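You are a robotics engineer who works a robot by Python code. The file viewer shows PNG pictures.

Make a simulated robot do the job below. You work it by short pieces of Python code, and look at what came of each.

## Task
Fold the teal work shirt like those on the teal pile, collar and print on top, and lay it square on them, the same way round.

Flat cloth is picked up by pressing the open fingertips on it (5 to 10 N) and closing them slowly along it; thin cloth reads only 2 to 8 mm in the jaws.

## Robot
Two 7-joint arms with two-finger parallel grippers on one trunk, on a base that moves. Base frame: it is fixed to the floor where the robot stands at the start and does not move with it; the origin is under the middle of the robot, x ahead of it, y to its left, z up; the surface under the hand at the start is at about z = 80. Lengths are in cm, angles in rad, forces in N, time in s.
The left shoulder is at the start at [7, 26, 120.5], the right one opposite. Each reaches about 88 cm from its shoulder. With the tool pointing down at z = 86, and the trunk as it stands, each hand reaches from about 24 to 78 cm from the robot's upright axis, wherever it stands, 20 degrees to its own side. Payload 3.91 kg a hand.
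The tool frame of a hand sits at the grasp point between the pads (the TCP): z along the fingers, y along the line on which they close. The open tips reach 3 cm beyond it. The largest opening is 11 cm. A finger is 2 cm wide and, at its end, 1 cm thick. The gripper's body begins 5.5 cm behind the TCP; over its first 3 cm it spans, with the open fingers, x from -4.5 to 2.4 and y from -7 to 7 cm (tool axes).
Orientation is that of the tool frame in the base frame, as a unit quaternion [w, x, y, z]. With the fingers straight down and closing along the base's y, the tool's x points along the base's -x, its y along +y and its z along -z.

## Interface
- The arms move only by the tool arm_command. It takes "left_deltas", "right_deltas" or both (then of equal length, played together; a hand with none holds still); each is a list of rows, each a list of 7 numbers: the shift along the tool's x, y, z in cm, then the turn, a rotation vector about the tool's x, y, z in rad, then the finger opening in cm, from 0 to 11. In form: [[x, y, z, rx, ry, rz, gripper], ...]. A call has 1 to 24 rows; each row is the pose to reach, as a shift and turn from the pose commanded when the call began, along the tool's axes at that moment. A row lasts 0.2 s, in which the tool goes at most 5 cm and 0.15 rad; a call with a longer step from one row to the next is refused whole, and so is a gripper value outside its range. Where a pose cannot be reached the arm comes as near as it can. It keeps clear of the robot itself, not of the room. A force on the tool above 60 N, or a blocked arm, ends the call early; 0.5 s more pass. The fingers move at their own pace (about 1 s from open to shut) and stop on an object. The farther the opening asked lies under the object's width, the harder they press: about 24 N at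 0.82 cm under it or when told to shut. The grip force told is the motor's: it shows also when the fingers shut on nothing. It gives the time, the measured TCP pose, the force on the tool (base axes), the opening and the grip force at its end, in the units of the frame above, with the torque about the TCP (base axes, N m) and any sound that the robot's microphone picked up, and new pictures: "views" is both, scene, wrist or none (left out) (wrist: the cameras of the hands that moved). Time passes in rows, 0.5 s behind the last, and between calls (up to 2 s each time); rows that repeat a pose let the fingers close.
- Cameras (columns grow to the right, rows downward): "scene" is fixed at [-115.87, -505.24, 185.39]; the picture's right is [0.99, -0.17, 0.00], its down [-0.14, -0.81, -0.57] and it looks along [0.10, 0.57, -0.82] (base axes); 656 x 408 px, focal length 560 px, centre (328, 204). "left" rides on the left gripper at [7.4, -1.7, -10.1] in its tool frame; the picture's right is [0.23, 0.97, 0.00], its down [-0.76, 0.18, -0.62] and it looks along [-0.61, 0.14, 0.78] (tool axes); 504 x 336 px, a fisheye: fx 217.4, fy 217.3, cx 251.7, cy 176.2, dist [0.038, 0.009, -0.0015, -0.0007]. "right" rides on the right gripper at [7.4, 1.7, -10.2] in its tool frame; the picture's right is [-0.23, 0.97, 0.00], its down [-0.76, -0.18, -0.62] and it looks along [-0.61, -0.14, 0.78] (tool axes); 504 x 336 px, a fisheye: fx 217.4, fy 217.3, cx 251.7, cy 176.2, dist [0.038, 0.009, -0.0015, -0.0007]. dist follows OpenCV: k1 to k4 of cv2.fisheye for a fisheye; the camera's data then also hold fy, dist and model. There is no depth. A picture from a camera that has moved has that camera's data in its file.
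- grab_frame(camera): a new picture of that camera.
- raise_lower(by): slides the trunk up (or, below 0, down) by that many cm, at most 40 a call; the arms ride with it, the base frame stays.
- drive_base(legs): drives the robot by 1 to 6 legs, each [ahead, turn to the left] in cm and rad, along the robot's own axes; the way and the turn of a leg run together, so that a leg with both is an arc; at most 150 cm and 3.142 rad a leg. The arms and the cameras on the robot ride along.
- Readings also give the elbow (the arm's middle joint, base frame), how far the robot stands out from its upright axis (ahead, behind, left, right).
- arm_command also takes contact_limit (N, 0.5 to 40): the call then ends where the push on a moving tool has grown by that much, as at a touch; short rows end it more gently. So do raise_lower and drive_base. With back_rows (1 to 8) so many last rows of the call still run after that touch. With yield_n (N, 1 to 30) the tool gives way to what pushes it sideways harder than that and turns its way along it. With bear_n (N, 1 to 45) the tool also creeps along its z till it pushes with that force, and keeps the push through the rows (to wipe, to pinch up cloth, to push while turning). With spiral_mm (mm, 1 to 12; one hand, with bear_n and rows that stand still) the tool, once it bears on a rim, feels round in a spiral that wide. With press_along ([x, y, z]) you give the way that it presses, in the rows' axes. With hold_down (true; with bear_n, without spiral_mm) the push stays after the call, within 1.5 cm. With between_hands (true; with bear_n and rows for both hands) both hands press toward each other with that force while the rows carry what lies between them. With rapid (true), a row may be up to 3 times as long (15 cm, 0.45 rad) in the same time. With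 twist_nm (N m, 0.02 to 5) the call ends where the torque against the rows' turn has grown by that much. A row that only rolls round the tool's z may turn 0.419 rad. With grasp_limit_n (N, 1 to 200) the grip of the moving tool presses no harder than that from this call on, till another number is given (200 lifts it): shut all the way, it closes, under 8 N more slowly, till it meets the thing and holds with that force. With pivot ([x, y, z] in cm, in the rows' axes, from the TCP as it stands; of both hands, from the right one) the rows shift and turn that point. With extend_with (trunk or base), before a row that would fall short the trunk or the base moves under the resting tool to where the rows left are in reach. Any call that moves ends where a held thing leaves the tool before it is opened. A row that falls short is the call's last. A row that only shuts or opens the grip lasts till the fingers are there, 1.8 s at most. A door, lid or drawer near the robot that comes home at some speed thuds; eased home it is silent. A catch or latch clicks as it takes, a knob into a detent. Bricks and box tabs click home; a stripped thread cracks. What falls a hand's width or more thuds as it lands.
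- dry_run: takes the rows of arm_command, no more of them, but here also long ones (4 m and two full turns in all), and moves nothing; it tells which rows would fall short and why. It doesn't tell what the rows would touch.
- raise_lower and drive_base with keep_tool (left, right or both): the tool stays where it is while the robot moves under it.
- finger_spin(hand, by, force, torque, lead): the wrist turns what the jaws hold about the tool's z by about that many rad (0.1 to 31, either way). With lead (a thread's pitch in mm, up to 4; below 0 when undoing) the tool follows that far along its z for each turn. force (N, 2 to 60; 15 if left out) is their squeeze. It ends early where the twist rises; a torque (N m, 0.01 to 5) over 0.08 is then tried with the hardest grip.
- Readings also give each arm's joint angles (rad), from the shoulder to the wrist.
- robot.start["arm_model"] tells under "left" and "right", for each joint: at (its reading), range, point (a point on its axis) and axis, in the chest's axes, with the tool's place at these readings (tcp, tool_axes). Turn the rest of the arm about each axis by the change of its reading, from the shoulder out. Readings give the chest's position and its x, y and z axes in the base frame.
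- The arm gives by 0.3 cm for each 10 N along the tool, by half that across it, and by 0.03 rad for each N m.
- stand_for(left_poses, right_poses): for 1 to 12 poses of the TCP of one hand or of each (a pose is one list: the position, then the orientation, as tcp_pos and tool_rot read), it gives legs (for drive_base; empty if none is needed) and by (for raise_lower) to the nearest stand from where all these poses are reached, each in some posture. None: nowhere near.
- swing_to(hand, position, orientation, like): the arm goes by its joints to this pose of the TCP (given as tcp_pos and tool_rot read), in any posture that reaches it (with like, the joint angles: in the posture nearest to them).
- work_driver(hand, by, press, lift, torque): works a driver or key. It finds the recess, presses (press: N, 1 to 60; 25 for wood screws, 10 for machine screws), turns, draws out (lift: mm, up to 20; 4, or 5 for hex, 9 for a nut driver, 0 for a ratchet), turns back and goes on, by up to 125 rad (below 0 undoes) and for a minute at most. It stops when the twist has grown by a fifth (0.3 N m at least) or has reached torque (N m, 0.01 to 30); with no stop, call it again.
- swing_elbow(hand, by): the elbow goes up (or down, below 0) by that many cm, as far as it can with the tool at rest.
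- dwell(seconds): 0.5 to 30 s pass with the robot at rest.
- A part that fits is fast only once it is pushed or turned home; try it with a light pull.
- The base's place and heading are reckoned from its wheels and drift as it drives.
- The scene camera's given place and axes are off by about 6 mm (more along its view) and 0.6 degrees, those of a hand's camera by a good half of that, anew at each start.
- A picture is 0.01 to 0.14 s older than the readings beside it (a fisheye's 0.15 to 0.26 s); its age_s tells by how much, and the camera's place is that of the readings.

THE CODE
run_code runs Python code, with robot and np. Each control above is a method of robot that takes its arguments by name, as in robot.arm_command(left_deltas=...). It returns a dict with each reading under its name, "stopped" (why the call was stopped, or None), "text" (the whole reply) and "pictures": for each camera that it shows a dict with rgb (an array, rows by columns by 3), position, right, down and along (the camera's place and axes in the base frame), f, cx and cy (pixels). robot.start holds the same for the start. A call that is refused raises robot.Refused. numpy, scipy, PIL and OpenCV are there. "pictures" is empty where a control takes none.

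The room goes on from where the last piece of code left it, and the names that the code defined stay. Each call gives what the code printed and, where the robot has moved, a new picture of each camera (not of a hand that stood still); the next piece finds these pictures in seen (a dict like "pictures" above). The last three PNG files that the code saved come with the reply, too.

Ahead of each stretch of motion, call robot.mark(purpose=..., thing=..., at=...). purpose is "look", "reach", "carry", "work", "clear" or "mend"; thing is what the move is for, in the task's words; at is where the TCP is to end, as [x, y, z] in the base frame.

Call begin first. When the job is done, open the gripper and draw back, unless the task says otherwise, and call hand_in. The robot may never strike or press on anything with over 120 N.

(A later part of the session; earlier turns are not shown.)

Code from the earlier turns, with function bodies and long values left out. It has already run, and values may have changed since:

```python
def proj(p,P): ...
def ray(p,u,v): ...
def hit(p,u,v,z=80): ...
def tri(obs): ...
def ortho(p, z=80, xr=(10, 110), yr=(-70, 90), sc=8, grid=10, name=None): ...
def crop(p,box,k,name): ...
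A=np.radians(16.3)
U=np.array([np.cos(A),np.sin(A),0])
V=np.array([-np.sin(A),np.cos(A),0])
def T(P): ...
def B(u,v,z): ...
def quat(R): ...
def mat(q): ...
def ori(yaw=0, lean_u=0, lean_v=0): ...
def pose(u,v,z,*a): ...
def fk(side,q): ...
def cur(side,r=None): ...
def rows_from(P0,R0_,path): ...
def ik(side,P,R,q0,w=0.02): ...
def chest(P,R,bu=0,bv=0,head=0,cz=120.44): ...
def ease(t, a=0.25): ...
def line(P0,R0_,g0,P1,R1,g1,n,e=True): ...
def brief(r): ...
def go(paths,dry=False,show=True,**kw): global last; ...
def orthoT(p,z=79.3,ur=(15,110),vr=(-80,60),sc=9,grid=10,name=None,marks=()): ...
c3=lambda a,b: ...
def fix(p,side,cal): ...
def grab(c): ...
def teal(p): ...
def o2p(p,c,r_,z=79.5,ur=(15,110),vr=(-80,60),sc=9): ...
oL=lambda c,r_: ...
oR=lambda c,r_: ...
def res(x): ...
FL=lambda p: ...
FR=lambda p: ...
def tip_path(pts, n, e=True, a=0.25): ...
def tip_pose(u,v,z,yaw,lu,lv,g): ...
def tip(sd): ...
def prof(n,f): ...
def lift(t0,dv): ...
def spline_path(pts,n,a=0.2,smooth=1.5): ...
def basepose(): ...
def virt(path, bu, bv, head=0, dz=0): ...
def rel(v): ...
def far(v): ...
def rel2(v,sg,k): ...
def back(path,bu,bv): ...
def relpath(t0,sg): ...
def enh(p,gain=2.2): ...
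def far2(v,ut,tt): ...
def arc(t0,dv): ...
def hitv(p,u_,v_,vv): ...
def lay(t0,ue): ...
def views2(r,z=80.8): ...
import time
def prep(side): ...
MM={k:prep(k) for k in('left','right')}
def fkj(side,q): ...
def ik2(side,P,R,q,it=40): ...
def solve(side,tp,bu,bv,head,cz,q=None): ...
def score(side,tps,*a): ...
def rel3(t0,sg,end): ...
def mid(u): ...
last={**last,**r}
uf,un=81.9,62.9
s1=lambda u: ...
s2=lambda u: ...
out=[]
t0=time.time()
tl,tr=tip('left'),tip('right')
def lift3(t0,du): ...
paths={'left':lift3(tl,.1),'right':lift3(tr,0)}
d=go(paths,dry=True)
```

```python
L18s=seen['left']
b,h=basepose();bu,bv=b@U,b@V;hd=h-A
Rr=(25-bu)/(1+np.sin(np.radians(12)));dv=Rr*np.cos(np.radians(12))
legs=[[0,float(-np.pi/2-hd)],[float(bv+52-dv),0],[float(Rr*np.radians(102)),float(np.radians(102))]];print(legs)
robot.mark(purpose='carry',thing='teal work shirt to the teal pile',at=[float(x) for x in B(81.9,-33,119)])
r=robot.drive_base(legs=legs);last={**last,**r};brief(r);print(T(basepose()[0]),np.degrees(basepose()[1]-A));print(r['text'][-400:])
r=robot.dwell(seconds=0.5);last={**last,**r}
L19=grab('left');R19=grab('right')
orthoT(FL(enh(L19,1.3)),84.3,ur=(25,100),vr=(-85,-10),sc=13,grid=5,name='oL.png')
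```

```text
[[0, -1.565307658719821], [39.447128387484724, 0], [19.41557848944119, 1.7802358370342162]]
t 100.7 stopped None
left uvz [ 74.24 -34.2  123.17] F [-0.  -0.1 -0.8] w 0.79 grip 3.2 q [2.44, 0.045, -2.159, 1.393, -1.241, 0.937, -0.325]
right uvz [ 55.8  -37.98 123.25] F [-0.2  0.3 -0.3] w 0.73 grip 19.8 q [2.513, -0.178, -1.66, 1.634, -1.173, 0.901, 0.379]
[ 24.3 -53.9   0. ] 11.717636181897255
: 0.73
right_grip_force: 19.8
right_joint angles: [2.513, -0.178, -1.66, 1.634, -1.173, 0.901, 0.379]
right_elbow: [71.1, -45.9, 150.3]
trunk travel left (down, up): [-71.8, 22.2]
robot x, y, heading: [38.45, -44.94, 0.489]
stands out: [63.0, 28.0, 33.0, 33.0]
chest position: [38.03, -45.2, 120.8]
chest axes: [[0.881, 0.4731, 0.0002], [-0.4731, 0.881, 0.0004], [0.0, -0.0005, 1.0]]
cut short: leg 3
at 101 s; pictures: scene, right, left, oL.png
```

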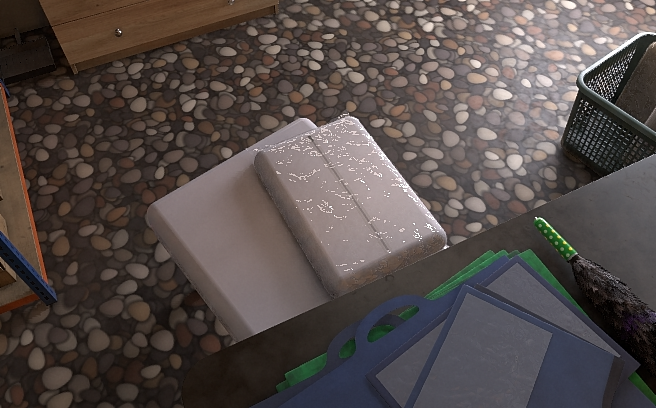

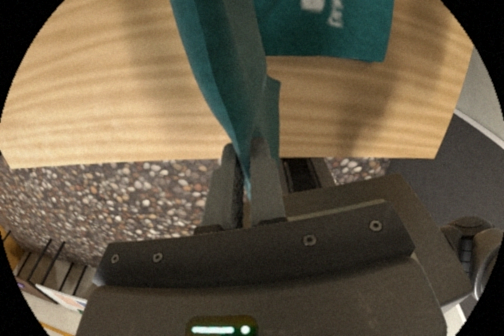

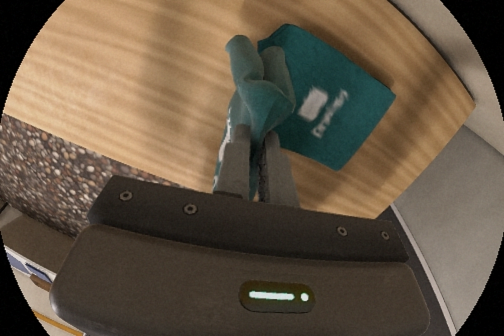

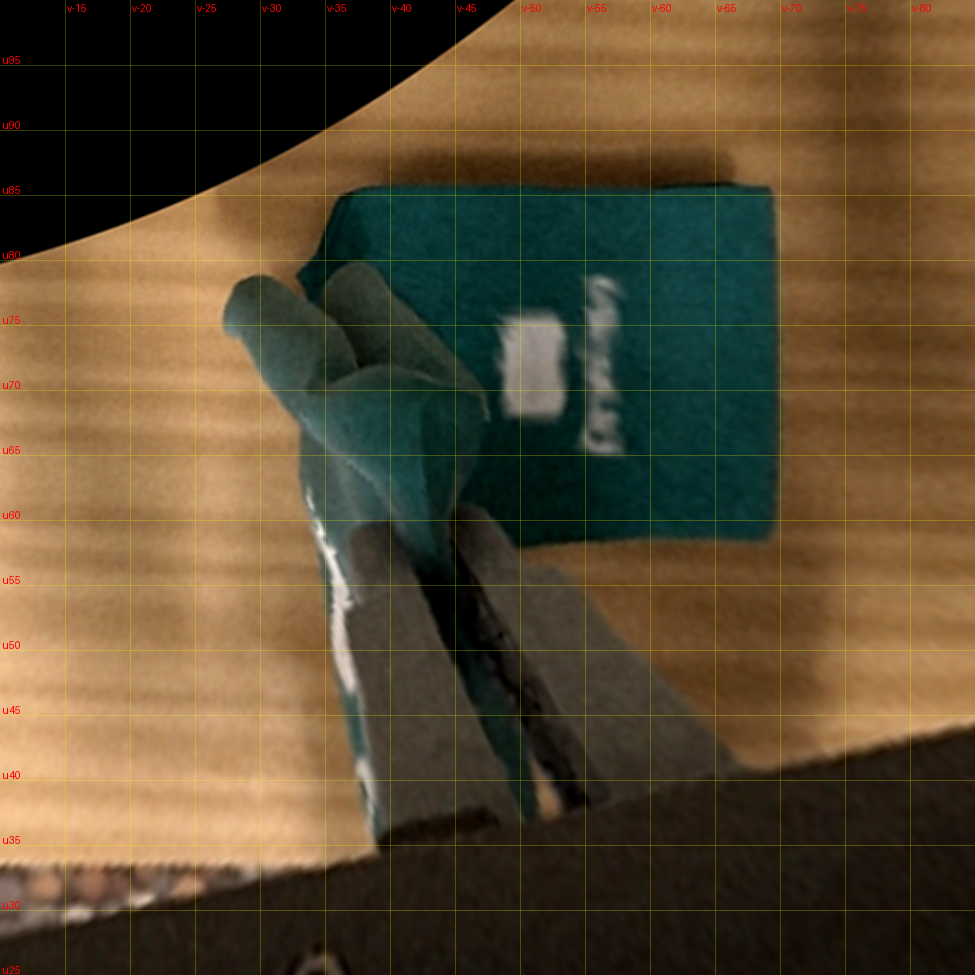

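```python
print({k:v for k,v in last.items() if k not in('pictures','text') and not k.startswith(('left','right','arm_model'))})
orthoT(FR(enh(R19,1.3)),81.5,ur=(25,100),vr=(-85,-10),sc=13,grid=5,name='oR.png')
print(tip('left'),tip('right'))
b,h=basepose();bu,bv,hd=b@U,b@V,np.degrees(h-A)
sep=np.linalg.norm(tip('left')-tip('right'));uf,un=72.1+sep/2+0.0,72.1-sep/2;print(sep,uf,un)
def st1(u,vs,ts,vm,tm): return [tip_pose(*x) for x in [(u-2,vs,119,-178,0,ts*.7,0),(u,vs,115.5,-180,0,ts,0),(u,-36,113.3,-180,0,ts,0),(u,-41,110.3,-180,0,(ts+tm)/2,0),(u,vm,151.5+vm,-180,0,tm,0)]]
def st2(u,vm,tm,te): return [tip_pose(*x) for x in [(u,vm,151.5+vm,-180,0,tm,0),(u,(vm-66)/2,151.5+(vm-66)/2,-180,0,(tm+te)/2,0),(u,-66.5,87,-180,0,te,0),(u,-70,89,-180,0,te-5,3),(u,-71,94,-180,0,5,3)]]
for ts,vm,tm in ((8,-46,8),(12,-46,12),(12,-50,8),(12,-52,4)):
    print(ts,vm,tm,end=' ');go({'left':st1(uf,-32,ts,vm,tm),'right':st1(un,-32,ts,vm,tm)},dry=True)
```

```text
{'stopped': None, 'time_s': 101.3, 'trunk travel left (down, up)': [-71.8, 22.2], 'robot x, y, heading': [38.44, -44.94, 0.489], 'stands out': [64.0, 28.0, 33.0, 33.0], 'chest position': [38.04, -45.16, 120.8], 'chest axes': [[0.881, 0.4731, -0.0001], [-0.4731, 0.881, 0.0001], [0.0001, -0.0001, 1.0]], 'cut short': 'leg 3'}
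[ 74.26809092 -34.15880566 120.15003   ] [ 55.82685934 -37.94557473 120.23002399]
18.826179676429003 81.5130898382145 62.68691016178549
8 -46 8 left hand would fall short: row 5 (row 5: joint 2 at its end (1 is at the shoulder); short by 0.8 cm and 0.0 rad; no clear posture reaches the last pose from here; it does with the tool turned by [-0.244, -0.454, -0.052] rad about the base axes; with extend_with the robot looks for a place from which the rows are in reach)
12 -46 12 left hand would fall short: row 5 (row 5: joint 2 at its end (1 is at the shoulder); short by 5.7 cm and 0.0 rad; no clear posture reaches the last pose from here; it does with the tool turned by [-0.506, -0.14, 0.0] rad about the base axes; with extend_with the robot looks for a place from which the rows are in reach)
12 -50 8 left hand would fall short: row 5 (row 5: joint 2 at its end (1 is at the shoulder); short by 7.7 cm and 0.017 rad; no clear posture reaches the last pose from here; it does with the base 45.0 cm ahead and 0.0 to the left and the trunk moved by -30.0; it does with the tool turned by [-0.244, -0.454, -0.052] rad about the base axes; with extend_with the robot looks for a place from which the rows are in reach)
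12 -52 4 left hand would fall short: row 5 (row 5: joint 2 at its end (1 is at the shoulder); short by 6.5 cm and 0.035 rad; no clear posture reaches the last pose from here; it does with the tool turned by [-0.244, -0.454, -0.035] rad about the base axes; with extend_with the robot looks for a place from which the rows are in reach)
at 103 s; pictures: scene, oR.png
```

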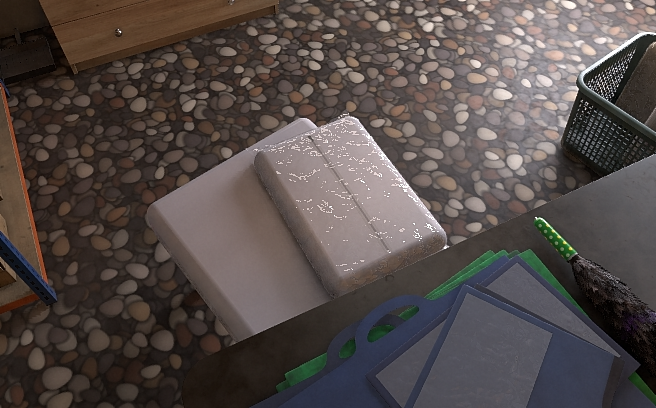

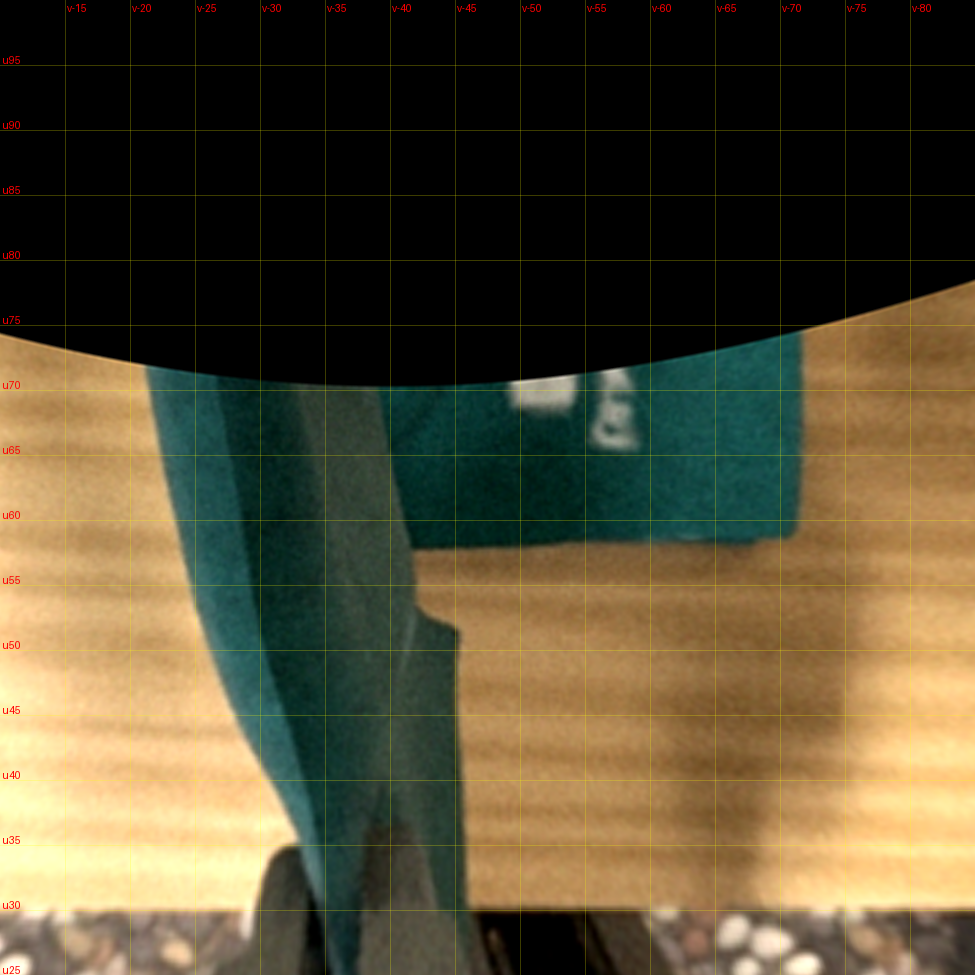

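```python
for ts,vm,tm in ((5,-47,0),(5,-45,5),(8,-44,8),(0,-48,0)):
    print('S1',ts,vm,tm,end=' ');d=go({'left':st1(uf,-32,ts,vm,tm),'right':st1(un,-32,ts,vm,tm)},dry=True)
import io,contextlib
def quiet(paths):
    with contextlib.redirect_stdout(io.StringIO()): d=go(paths,dry=True)
    t=d['text'];return 'ok' if 'every row' in t else ' | '.join(l.split(';')[0][:5]+l.split('short:')[1].split('rad')[0] for l in t.split('\n') if 'short:' in l)
for vm,tm in ((-47,0),(-45,5)):
  for psi in (-12,-18,-24,-30):
    for te in (12,20):
        print('S2',vm,tm,psi,te,quiet({'left':virt(st2(uf,vm,tm,te),bu,bv,psi),'right':virt(st2(un,vm,tm,te),bu,bv,psi)}))
```

```text
S1 5 -47 0 every row is in reach
S1 5 -45 5 every row is in reach
S1 8 -44 8 every row is in reach
S1 0 -48 0 left hand would fall short: row 1 (row 1: the arm would meet the other arm; short by 2.1 cm and 0.07 rad; no clear posture reaches the last pose from here; it does with the base 10.0 cm ahead and 0.0 to the left and the trunk moved by 15.0; it does with the tool turned by [-0.122, -0.227, 0.0] rad about the base axes; with extend_with the robot looks for a place from which the rows are in reach)
right hand would fall short: row 1 (row 1: the arm would meet the robot's body; short by 4.6 cm and 0.105 rad; another posture of the arm reaches the last pose; with extend_with the robot looks for a place from which the rows are in reach)
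S2 -47 0 -12 12 left  row 3, 4, 5 (row 3: joint 2 at its end (1 is at the shoulder); short by 0.9 cm and 0.0  | right row 1 (row 1: the arm would meet the robot's body; short by 1.1 cm and 0.017 
S2 -47 0 -12 20 left  row 3, 4, 5 (row 3: joint 2 at its end (1 is at the shoulder); short by 4.5 cm and 0.052  | right row 1 (row 1: the arm would meet the robot's body; short by 1.1 cm and 0.017 
S2 -47 0 -18 12 right row 1 (row 1: the arm would meet the robot's body; short by 9.4 cm and 0.157 
S2 -47 0 -18 20 left  row 3, 4 (row 3: joint 2, 3 at its end (1 is at the shoulder); short by 0.5 cm and 0.0  | right row 1 (row 1: the arm would meet the robot's body; short by 9.4 cm and 0.157 
S2 -47 0 -24 12 right row 1, 2 (row 1: the arm would meet the robot's body; short by 15.2 cm and 0.314 
S2 -47 0 -24 20 right row 1, 2 (row 1: the arm would meet the robot's body; short by 15.2 cm and 0.314 
S2 -47 0 -30 12 right row 1, 2 (row 1: the arm would meet the robot's body; short by 18.2 cm and 0.401 
S2 -47 0 -30 20 right row 1, 2 (row 1: the arm would meet the robot's body; short by 18.2 cm and 0.401 
S2 -45 5 -12 12 left  row 3, 4, 5 (row 3: joint 2 at its end (1 is at the shoulder); short by 1.0 cm and 0.0 
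S2 -45 5 -12 20 left  row 3, 4, 5 (row 3: joint 2, 5 at its end (1 is at the shoulder); short by 4.9 cm and 0.052 
S2 -45 5 -18 12 right row 1 (row 1: the arm would meet the robot's body; short by 8.2 cm and 0.14 
S2 -45 5 -18 20 left  row 3, 4 (row 3: joint 2, 3 at its end (1 is at the shoulder); short by 0.5 cm and 0.0  | right row 1 (row 1: the arm would meet the robot's body; short by 8.2 cm and 0.14 
S2 -45 5 -24 12 right row 1, 2 (row 1: the arm would meet the robot's body; short by 14.6 cm and 0.297 
S2 -45 5 -24 20 right row 1, 2 (row 1: the arm would meet the robot's body; short by 14.6 cm and 0.297 
S2 -45 5 -30 12 right row 1, 2 (row 1: the arm would meet the robot's body; short by 17.9 cm and 0.401 
S2 -45 5 -30 20 right row 1, 2 (row 1: the arm would meet the robot's body; short by 17.9 cm and 0.401
at 103 s; pictures: scene
```

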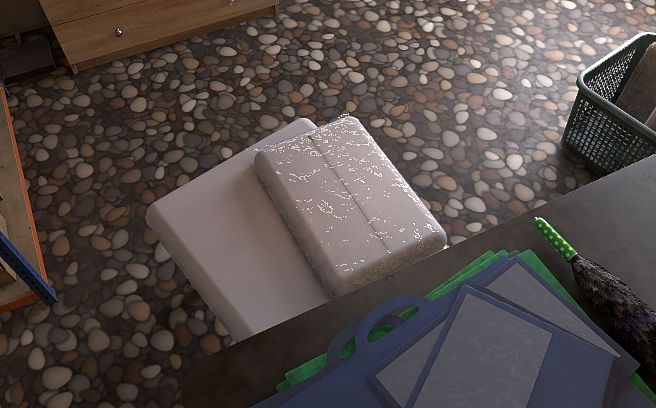

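```python
tl,tr=tip('left'),tip('right')
yaw0=-180+hd+0.3
def S1(t0,u,vm=-46,tm=3): return spline_path([(*t0,yaw0,0,0,0),(u-2.5,-31,119.6,-178,0,9,0),(u,-29.5,116.5,-180,0,12,0),(u,-31,114.1,-180,0,11,0),(u,-36,113.2,-180,0,8,0),(u,-41,110,-180,0,5,0),(u,vm,151.3+vm,-180,0,tm,0)],23,smooth=1.2,a=.15)
for vm,tm in ((-46.5,3),(-46,3),(-45.5,3)):
    paths={'left':S1(tl,uf,vm,tm),'right':S1(tr,un,vm,tm)}
    for k in paths: paths[k]+= [paths[k][-1]]
    res_=quiet(paths);print(vm,res_)
    if res_=='ok':break
print([round(np.linalg.norm(a[0]-b_[0]),1) for a,b_ in zip(paths['left'],paths['right'])])
for a,b_ in zip(paths['left'],paths['right']):print(T(a[0]+3*a[1][:,2]),T(b_[0]+3*b_[1][:,2]))
```

```text
-46.5 left  row 4, 5 (row 4: the arm would meet the other arm; short by 1.4 cm and 0.052  | right row 4, 5 (row 4: the arm would meet the other arm; short by 0.8 cm and 0.017 
-46 left  row 4, 5 (row 4: the arm would meet the other arm; short by 1.3 cm and 0.052  | right row 4, 5 (row 4: the arm would meet the other arm; short by 0.8 cm and 0.017 
-45.5 left  row 4, 5 (row 4: the arm would meet the other arm; short by 1.2 cm and 0.052  | right row 4, 5 (row 4: the arm would meet the other arm; short by 0.7 cm and 0.017 
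[np.float64(18.9), np.float64(19.0), np.float64(19.1), np.float64(19.4), np.float64(19.7), np.float64(19.8), np.float64(19.9), np.float64(19.7), np.float64(19.3), np.float64(18.9), np.float64(18.9), np.float64(18.9), np.float64(18.9), np.float64(18.8), np.float64(18.8), np.float64(18.8), np.float64(18.8), np.float64(18.8), np.float64(18.8), np.float64(18.8), np.float64(18.8), np.float64(18.8), np.float64(18.8), np.float64(18.8)]
[ 74.4 -34.  120.1] [ 56.  -37.7 120.2]
[ 75.  -33.7 120.1] [ 56.3 -37.2 120.2]
[ 75.8 -33.1 120. ] [ 56.9 -36.2 120.1]
[ 77.  -32.3 119.8] [ 57.8 -34.8 119.9]
[ 78.2 -31.5 119.6] [ 58.6 -33.5 119.8]
[ 79.3 -30.8 119. ] [ 59.5 -32.1 119.7]
[ 80.2 -30.3 118.1] [ 60.4 -31.  119.2]
[ 81.  -29.9 116.9] [ 61.3 -30.3 118.1]
[ 81.4 -30.1 115.7] [ 62.2 -29.9 116.9]
[ 81.5 -31.  114.6] [ 62.6 -30.2 115.6]
[ 81.5 -32.2 114. ] [ 62.7 -31.2 114.5]
[ 81.5 -33.7 113.6] [ 62.7 -32.6 113.8]
[ 81.5 -35.2 113.3] [ 62.7 -34.2 113.5]
[ 81.5 -36.6 112.7] [ 62.7 -35.8 113.1]
[ 81.5 -37.9 112. ] [ 62.7 -37.3 112.4]
[ 81.5 -39.2 111.1] [ 62.7 -38.7 111.5]
[ 81.5 -40.5 110.2] [ 62.7 -40.1 110.6]
[ 81.5 -41.7 109.3] [ 62.7 -41.4 109.5]
[ 81.5 -42.9 108.2] [ 62.7 -42.7 108.4]
[ 81.5 -44.  107.2] [ 62.7 -43.9 107.3]
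[ 81.5 -44.8 106.4] [ 62.7 -44.8 106.5]
[ 81.5 -45.3 106. ] [ 62.7 -45.3 106. ]
[ 81.5 -45.5 105.8] [ 62.7 -45.5 105.8]
[ 81.5 -45.5 105.8] [ 62.7 -45.5 105.8]
at 103 s; pictures: scene
```

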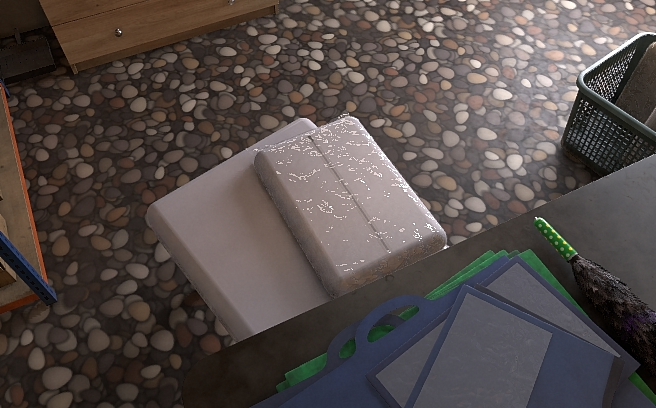

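```python
def pair(pts,n,**kw):
    mid=spline_path(pts,n,**kw)
    return {'left':[(P+R[:,0]*sep/2,R,g) for P,R,g in mid],'right':[(P-R[:,0]*sep/2,R,g) for P,R,g in mid]}
m0=(tl+tr)/2;dd=tl-tr;yaw0=-180+np.degrees(np.arctan2(dd[1],dd[0]));print(m0,yaw0)
UC=72.1
for cand in ([(68.5,-34.5,119.6,-172,0,6,0),(71.5,-31,118,-177,0,12,0),(UC,-29.8,116,-180,0,13,0)],
             [(69.5,-35.5,119.8,-172,0,4,0),(UC,-31.5,118,-177,0,12,0),(UC,-30,116,-180,0,13,0)],
             [(70,-35,119.8,-169,0,6,0),(UC,-31.5,118,-175,0,13,0),(UC,-30.5,116,-180,0,13,0)]):
    pts=[(*m0,yaw0,0,0,0)]+cand+[(UC,-31.5,114.1,-180,0,11,0),(UC,-36,113.2,-180,0,8,0),(UC,-41,110,-180,0,5,0),(UC,-46.5,104.8,-180,0,3,0)]
    paths=pair(pts,23,smooth=1.2,a=.15)
    for k in paths: paths[k]+= [paths[k][-1]]
    res_=quiet(paths);print(res_)
    if res_=='ok':break
for a,b_ in zip(paths['left'],paths['right']):print(T(a[0]+3*a[1][:,2]),T(b_[0]+3*b_[1][:,2]))
```

```text
[ 65.04747513 -36.05219019 120.19002699] -168.39604125789228
left  row 4, 5 (row 4: the arm would meet the other arm; short by 0.9 cm and 0.035  | right row 4, 5 (row 4: the arm would meet the other arm; short by 0.7 cm and 0.017 
left  row 4, 5 (row 4: the arm would meet the other arm; short by 1.3 cm and 0.035  | right row 4, 5 (row 4: the arm would meet the other arm; short by 0.7 cm and 0.017 
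ok
[ 74.5 -34.1 120.2] [ 56.1 -37.9 120.2]
[ 75.2 -34.  120.2] [ 56.7 -37.7 120.1]
[ 76.3 -33.8 120.1] [ 57.9 -37.5 119.9]
[ 77.8 -33.5 120. ] [ 59.4 -37.1 119.8]
[ 79.2 -33.  119.8] [ 60.7 -36.3 119.4]
[ 80.1 -32.2 119.3] [ 61.5 -35.  118.9]
[ 80.9 -31.4 118.6] [ 62.2 -33.4 118.2]
[ 81.4 -30.8 117.6] [ 62.6 -32.  117.3]
[ 81.5 -30.7 116.2] [ 62.7 -31.1 116.1]
[ 81.5 -31.3 114.9] [ 62.7 -31.3 114.9]
[ 81.5 -32.5 114. ] [ 62.7 -32.5 114. ]
[ 81.5 -34.  113.6] [ 62.7 -34.  113.6]
[ 81.5 -35.6 113.2] [ 62.7 -35.6 113.2]
[ 81.5 -37.1 112.5] [ 62.7 -37.1 112.5]
[ 81.5 -38.5 111.6] [ 62.7 -38.5 111.6]
[ 81.5 -39.9 110.7] [ 62.7 -39.9 110.7]
[ 81.5 -41.2 109.7] [ 62.7 -41.2 109.7]
[ 81.5 -42.5 108.6] [ 62.7 -42.5 108.6]
[ 81.5 -43.7 107.4] [ 62.7 -43.7 107.4]
[ 81.5 -44.9 106.3] [ 62.7 -44.9 106.3]
[ 81.5 -45.8 105.5] [ 62.7 -45.8 105.5]
[ 81.5 -46.3 105. ] [ 62.7 -46.3 105. ]
[ 81.5 -46.5 104.8] [ 62.7 -46.5 104.8]
[ 81.5 -46.5 104.8] [ 62.7 -46.5 104.8]
at 103 s; pictures: scene
```

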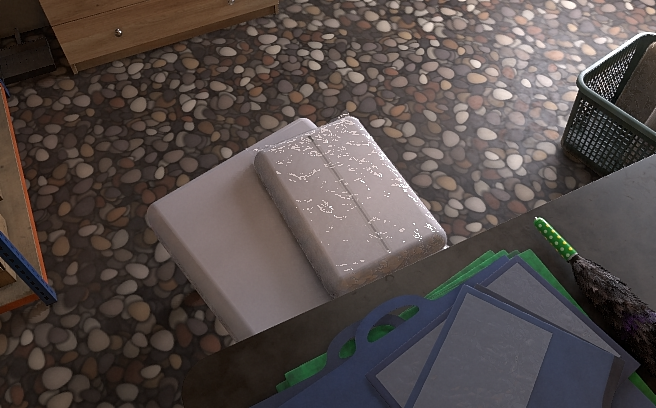

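```python
robot.mark(purpose='carry',thing='teal work shirt: lay it on the teal pile',at=[float(x) for x in B(81.5,-67.3,89.7)])
r=go(paths,views='wrist');print(tip('left'),tip('right'))
L20=r['pictures']['left'];R20=r['pictures']['right']
crop(enh(L20,1.8),(80,0,440,230),4,'cL.png');crop(enh(R20,1.8),(60,0,420,220),4,'cR.png')
orthoT(FL(enh(L20,1.5)),84.6,ur=(45,95),vr=(-80,-20),sc=16,grid=5,name='oL.png')
```

```text
t 104.3 stopped stopped in row 5 (left hand): the arm was blocked (arm near the other arm); the commanded pose is now the measured one
left uvz [ 75.83 -33.68 123.12] F [-0.5  0.1 -0.4] w 0.79 grip 3.5 q [2.429, -0.03, -2.246, 1.283, -1.251, 0.993, -0.422]
right uvz [ 57.31 -37.51 122.98] F [-0.5  0.2 -0.6] w 0.73 grip 20.0 q [2.484, -0.155, -1.674, 1.627, -1.164, 0.86, 0.377]
[ 75.82428278 -33.57935218 120.12154092] [ 57.32463249 -37.42457865 119.98135575]
at 104 s; pictures: scene, right, left, cL.png, cR.png, oL.png
```

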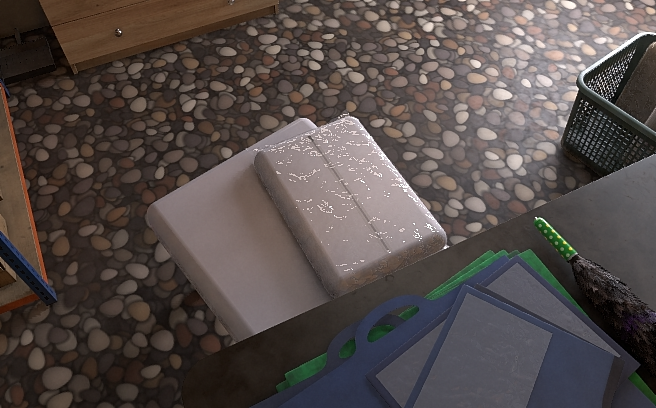

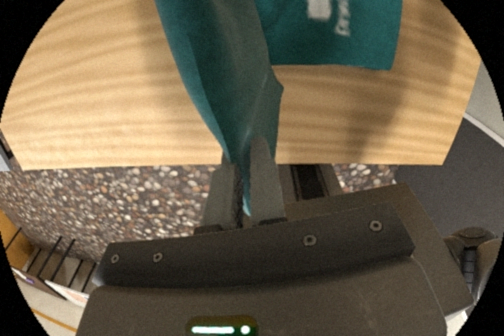

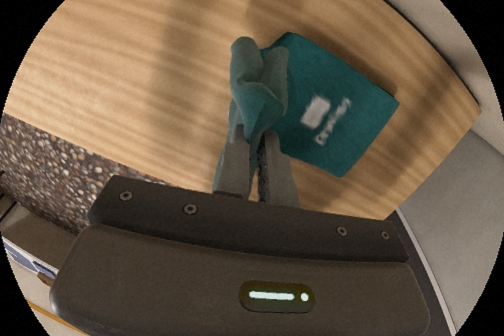

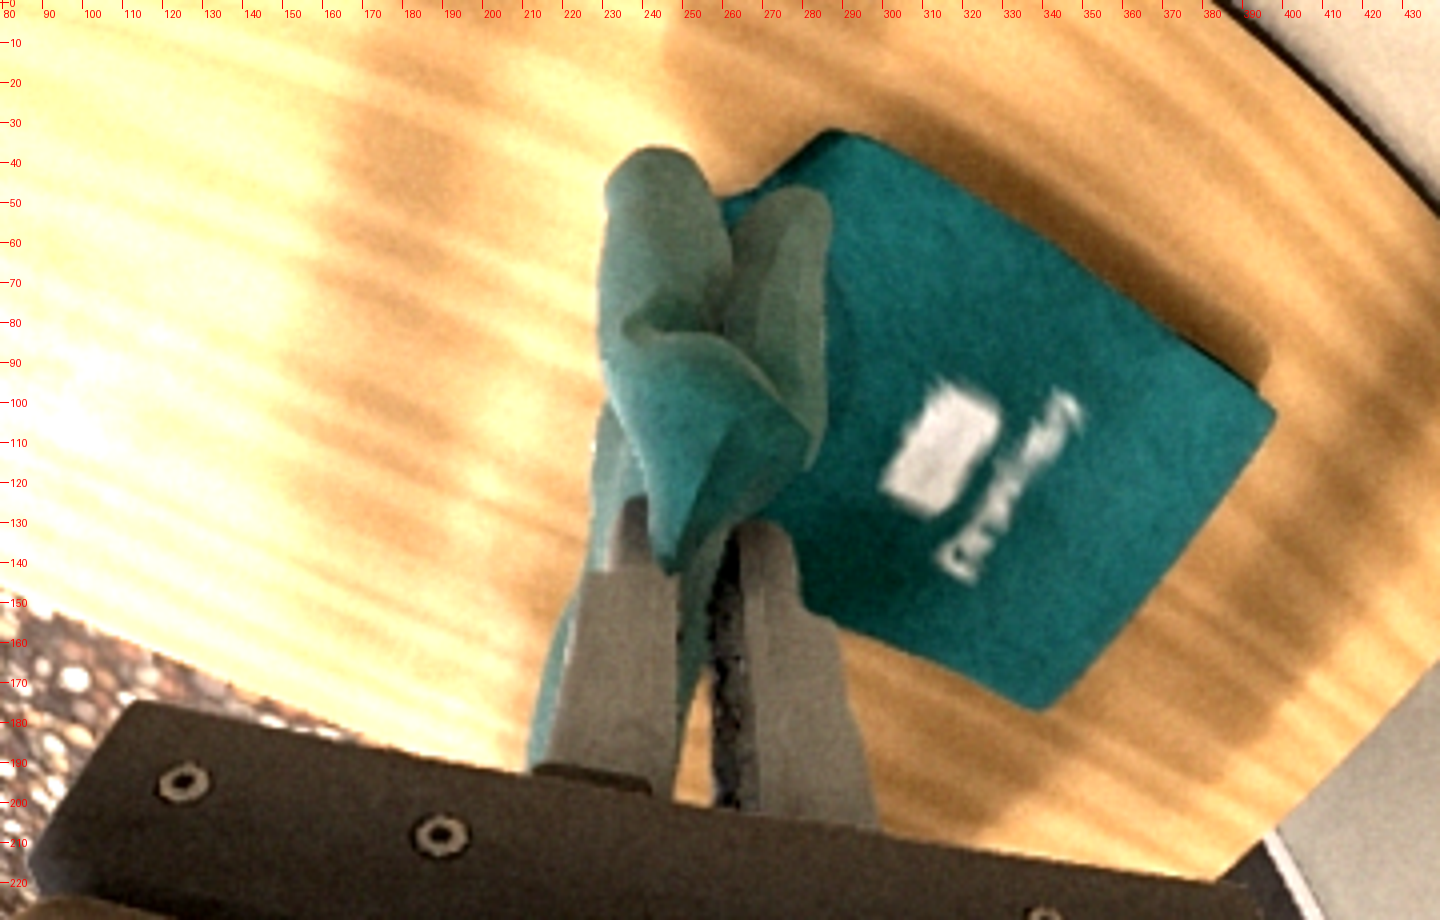

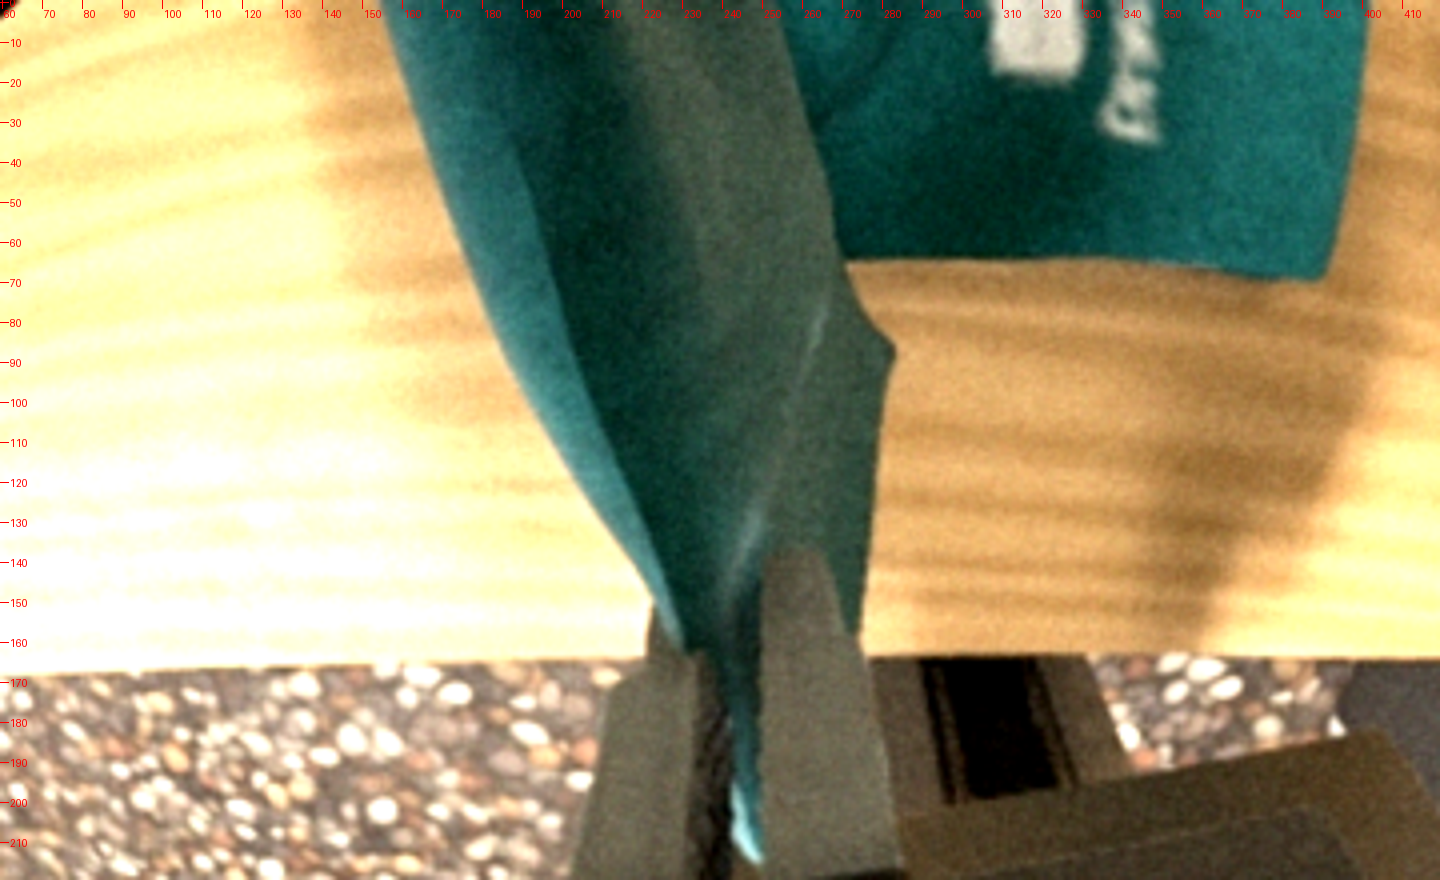

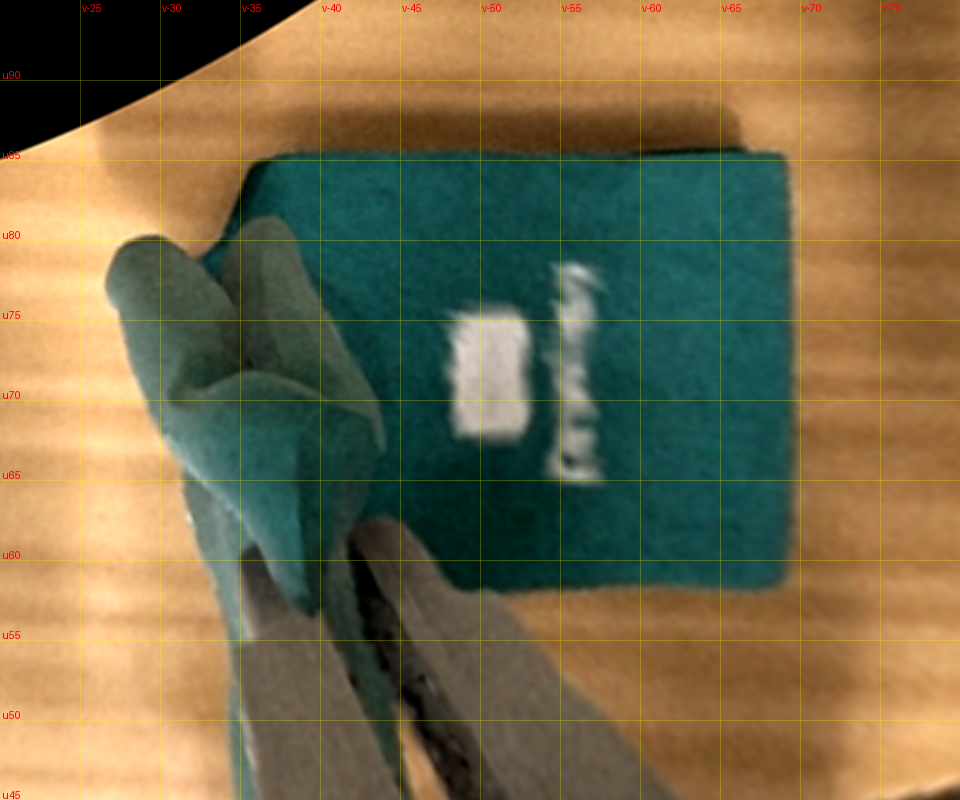

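```python
r=robot.dwell(seconds=0.5);last={**last,**r};brief(r);print(r['text'])
L21=grab('left');R21=grab('right')
crop(enh(L21,1.8),(170,0,400,230),4,'cL.png');crop(enh(R21,1.8),(130,0,360,220),4,'cR.png')
def chain(side,q):
    P,R,pts,_=fkj(side,np.array(q));cam=P+R@np.array([7.4,0,-10.1]);return np.array([pts[1],pts[3],pts[4],pts[5],pts[6],P-6*R[:,2],cam])
def segd(a,b,c,d):
    t=np.linspace(0,1,15)[:,None];X=a+(b-a)*t;Y=c+(d-c)*t;return np.linalg.norm(X[:,None]-Y[None],axis=2).min()
NM=['upper','fore','w1','w2','grip','cam']
def gaps(ql,qr):
    a=chain('left',ql);b=chain('right',qr)
    return sorted([(round(float(segd(a[i],a[i+1],b[j],b[j+1])),1),NM[i],NM[j]) for i in range(6) for j in range(6)])[:7]
print(np.round(chain('left',last['left_joint angles']),0),np.round(chain('right',last['right_joint angles']),0))
print('now',gaps(last['left_joint angles'],last['right_joint angles']))
print('carry',gaps([2.44,0.045,-2.159,1.393,-1.241,0.937,-0.325],[2.513,-0.178,-1.66,1.634,-1.173,0.901,0.379]))
print('pinch',gaps([1.689,0.134,-2.204,1.691,-0.942,0.051,-0.04],[1.576,-0.396,-1.993,1.777,-1.152,-0.082,0.588]))
```

```text
t 106.8 stopped None
left uvz [ 76.07 -33.87 123.07] F [ 0.1 -0.1 -0.7] w 0.79 grip 4.0 q [2.429, -0.031, -2.248, 1.281, -1.25, 0.993, -0.424]
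right uvz [ 57.56 -37.71 122.93] F [-0.6  0.3 -0.5] w 0.73 grip 19.9 q [2.484, -0.155, -1.676, 1.627, -1.164, 0.86, 0.375]
time_s: 106.8
left_tcp_pos: [82.52, -11.16, 123.07]
left_tool_rot: [-0.016, 0.971, 0.24, -0.002]
left_ft_force: [0.1, -0.1, -0.7]
left_mean force: [0.07, -0.03, -0.75]
left_wrist_torque: [0.0, 0.0, -0.01]
left_width: 0.79
left_grip_force: 4.0
left_joint angles: [2.429, -0.031, -2.248, 1.281, -1.25, 0.993, -0.424]
left_elbow: [56.6, -9.7, 148.1]
right_tcp_pos: [65.83, -20.04, 122.93]
right_tool_rot: [-0.016, 0.971, 0.239, 0.001]
right_ft_force: [-0.7, 0.1, -0.5]
right_mean force: [-0.56, 0.1, -0.35]
right_wrist_torque: [-0.03, -0.12, -0.08]
right_width: 0.73
right_grip_force: 19.9
right_joint angles: [2.484, -0.155, -1.676, 1.627, -1.164, 0.86, 0.375]
right_elbow: [72.4, -46.1, 149.8]
trunk travel left (down, up): [-71.8, 22.2]
robot x, y, heading: [38.45, -44.94, 0.489]
stands out: [65.0, 28.0, 33.0, 32.0]
chest position: [38.05, -45.13, 120.8]
chest axes: [[0.881, 0.473, -0.0003], [-0.473, 0.881, -0.0001], [0.0002, 0.0002, 1.0]]
stops so far: 1
[[ 7. 26.  0.]
 [33. 22. 27.]
 [49.  5. 25.]
 [55.  8. 21.]
 [55.  8. 16.]
 [55.  9.  8.]
 [63.  8. 12.]] [[  7. -26.  -0.]
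 [ 30. -17.  29.]
 [ 31.   6.  26.]
 [ 36.   8.  21.]
 [ 36.   8.  16.]
 [ 36.   9.   8.]
 [ 44.   8.  12.]]
now [(9.1, 'fore', 'w1'), (9.1, 'fore', 'w2'), (11.5, 'grip', 'cam'), (12.0, 'w2', 'cam'), (12.2, 'cam', 'cam'), (12.9, 'fore', 'grip'), (13.1, 'fore', 'fore')]
carry [(10.1, 'fore', 'w1'), (10.1, 'fore', 'w2'), (11.4, 'grip', 'cam'), (11.8, 'w2', 'cam'), (12.1, 'cam', 'cam'), (13.7, 'w1', 'w1'), (13.7, 'w1', 'w2')]
pinch [(11.6, 'grip', 'cam'), (12.0, 'w2', 'cam'), (12.3, 'cam', 'cam'), (14.6, 'w1', 'cam'), (16.4, 'fore', 'fore'), (16.4, 'w1', 'fore'), (17.8, 'fore', 'w1')]
at 107 s; pictures: scene, right, left, cL.png, cR.png
```

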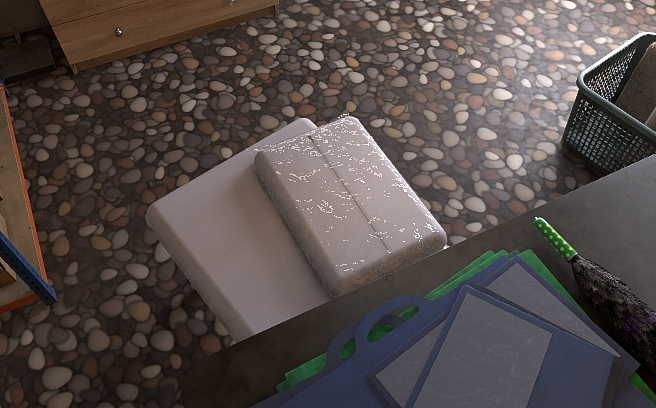

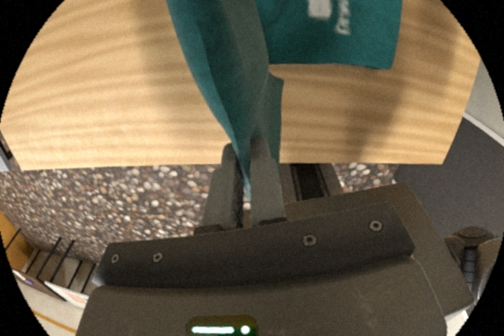

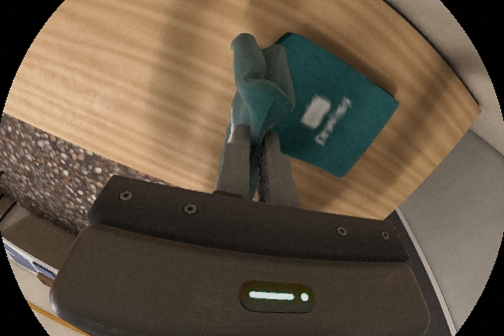

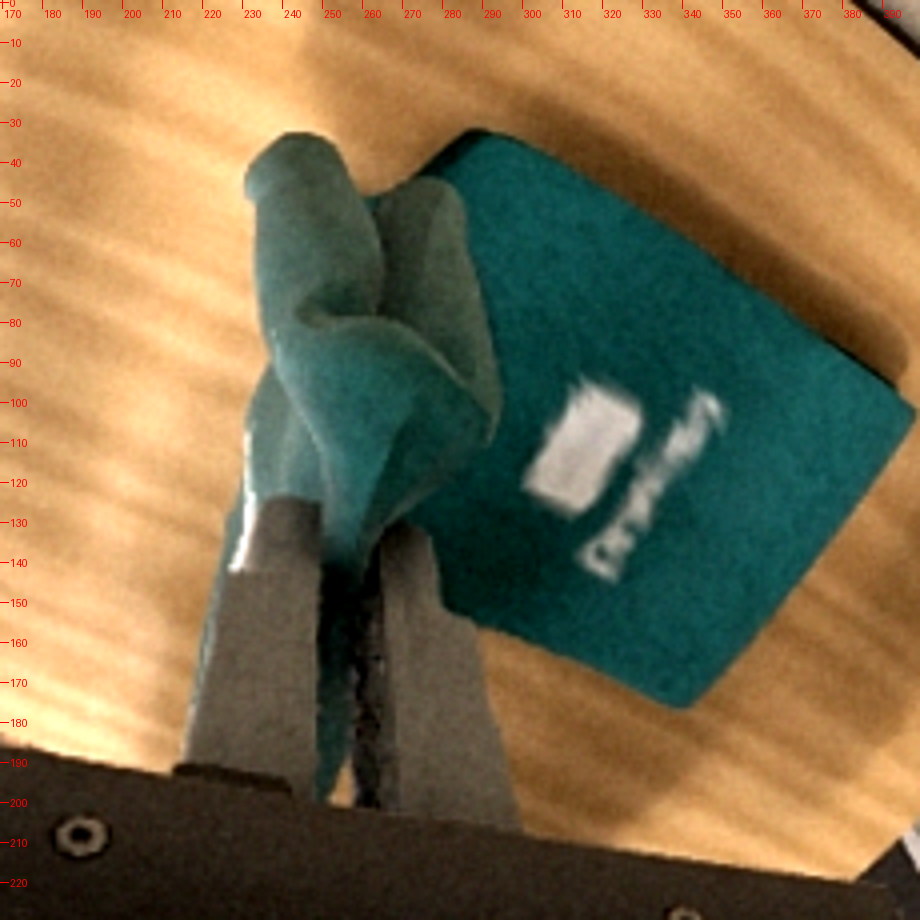

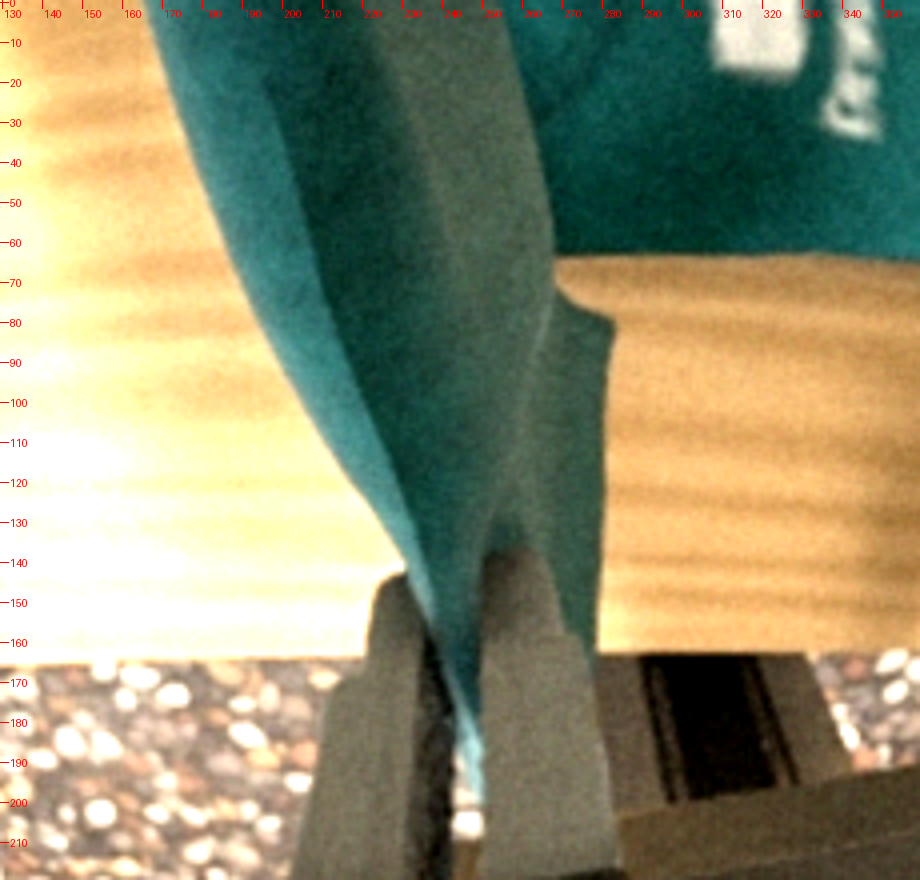

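```python
def track(side,path,q,bu,bv,head,cz,w=.05):
    m=MM[side];o=[];q=np.array(q,float)
    for P,R,_ in path:
        P,R=chest(P,R,bu,bv,np.radians(head),cz)
        for k in range(12):
            p,r_,pts,J=fkj(side,q);E=R@r_.T
            e=np.r_[P-p,15*np.array([E[2,1]-E[1,2],E[0,2]-E[2,0],E[1,0]-E[0,1]])]
            g=np.exp(-(q-m['lo'])/.2)-np.exp(-(m['hi']-q)/.2)
            dq=J.T@np.linalg.solve(J@J.T+1*np.eye(6),e)+(np.eye(7)-np.linalg.pinv(J)@J)@g*(w if k<8 else 0)
            dq*=min(1,.15/max(1e-9,np.abs(dq).max()));q=np.clip(q+dq,m['lo'],m['hi'])
        o.append((q.copy(),np.linalg.norm(e)))
    return o
def evalp(paths,bu,bv,head,cz,ql=None,qr=None):
    a=track('left',[paths['left'][0]]*2+paths['left'],ql if ql is not None else last['left_joint angles'],bu,bv,head,cz)[2:];b_=track('right',[paths['right'][0]]*2+paths['right'],qr if qr is not None else last['right_joint angles'],bu,bv,head,cz)[2:]
    G=[[g for g in gaps(x[0],y[0]) if 'cam' not in g[1:]] for x,y in zip(a,b_)];G=[g[0][0] if g else 20 for g in G]
    return G,[round(float(x[1]),1) for x in a],[round(float(x[1]),1) for x in b_],[round(float(y[0][1]),2) for y in b_],[round(float(y[0][1]),2) for y in a]
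tl,tr=tip('left'),tip('right');m0=(tl+tr)/2
pts=[(*m0,-168.3,0,1,0),(70,-35,119.8,-169,0,6,0),(UC,-31.5,118,-175,0,13,0),(UC,-30.5,116,-180,0,13,0),(UC,-31.5,114.1,-180,0,11,0),(UC,-36,113.2,-180,0,8,0),(UC,-41,110,-180,0,5,0),(UC,-46.5,104.8,-180,0,3,0)]
pp=pair(pts,10,smooth=1.2,a=.01)
for bv_,head in ((bv,11.7),(bv,5),(-46,3),(-42,-5)):
  for cz in (120.8,128,135,142):
    G,el,er,j2r,j2l=evalp(pp,bu,bv_,head,cz);print(round(bv_),head,cz,'gap',G,'err',max(el),max(er),'j2r',min(j2r),'j2l',min(j2l))
```

```text
-54 11.7 120.8 gap [7.2, 5.3, 4.4, 5.4, 6.3, 7.0, 7.9, 8.7, 9.4, 9.8] err 0.1 0.0 j2r -0.19 j2l -0.33
-54 11.7 128 gap [11.1, 9.5, 8.3, 8.8, 9.4, 9.9, 10.4, 10.8, 11.0, 11.0] err 0.0 0.0 j2r -0.2 j2l -0.31
-54 11.7 135 gap [13.4, 11.9, 10.6, 10.6, 11.0, 11.2, 11.4, 11.4, 11.2, 10.9] err 0.0 0.0 j2r -0.23 j2l -0.32
-54 11.7 142 gap [14.7, 13.0, 11.5, 11.4, 11.5, 11.6, 11.5, 11.3, 11.0, 10.4] err 0.0 0.0 j2r -0.26 j2l -0.34
-54 5 120.8 gap [9.3, 7.8, 7.3, 8.2, 9.0, 9.6, 10.4, 11.2, 11.8, 12.3] err 0.0 0.0 j2r -0.31 j2l -0.14
-54 5 128 gap [12.6, 11.5, 10.8, 11.2, 11.8, 12.2, 12.7, 13.1, 13.4, 13.5] err 0.0 0.0 j2r -0.33 j2l -0.13
-54 5 135 gap [14.8, 13.8, 12.9, 13.0, 13.3, 13.6, 13.8, 13.9, 13.8, 13.6] err 0.0 0.0 j2r -0.35 j2l -0.13
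-54 5 142 gap [16.2, 15.0, 14.0, 13.9, 14.0, 14.0, 14.0, 13.9, 13.6, 13.3] err 0.0 0.0 j2r -0.38 j2l -0.14
-46 3 120.8 gap [10.1, 8.3, 7.6, 8.5, 9.2, 9.7, 10.3, 10.9, 11.4, 11.7] err 0.0 0.0 j2r -0.13 j2l -0.3
-46 3 128 gap [13.2, 11.9, 11.1, 11.5, 11.9, 12.2, 12.5, 12.8, 12.8, 12.7] err 0.0 0.0 j2r -0.15 j2l -0.28
-46 3 135 gap [15.1, 14.0, 13.0, 13.1, 13.3, 13.4, 13.5, 13.4, 13.1, 12.6] err 0.0 0.0 j2r -0.19 j2l -0.29
-46 3 142 gap [16.2, 15.0, 13.9, 13.7, 13.8, 13.7, 13.5, 13.2, 12.7, 12.1] err 0.0 0.0 j2r -0.22 j2l -0.31
-42 -5 120.8 gap [11.8, 10.4, 9.7, 10.6, 11.1, 11.5, 12.1, 12.6, 13.0, 13.3] err 0.0 0.0 j2r -0.16 j2l -0.19
-42 -5 128 gap [14.3, 13.4, 12.8, 13.3, 13.6, 13.8, 14.1, 14.3, 14.4, 14.3] err 0.0 0.0 j2r -0.19 j2l -0.18
-42 -5 135 gap [15.9, 15.2, 14.7, 14.8, 15.0, 15.0, 15.1, 15.0, 14.7, 14.4] err 0.0 0.0 j2r -0.22 j2l -0.18
-42 -5 142 gap [16.9, 16.2, 15.5, 15.5, 15.5, 15.4, 15.2, 14.9, 14.5, 13.9] err 0.0 0.0 j2r -0.25 j2l -0.2
at 107 s; pictures: none, as the robot has not moved
```

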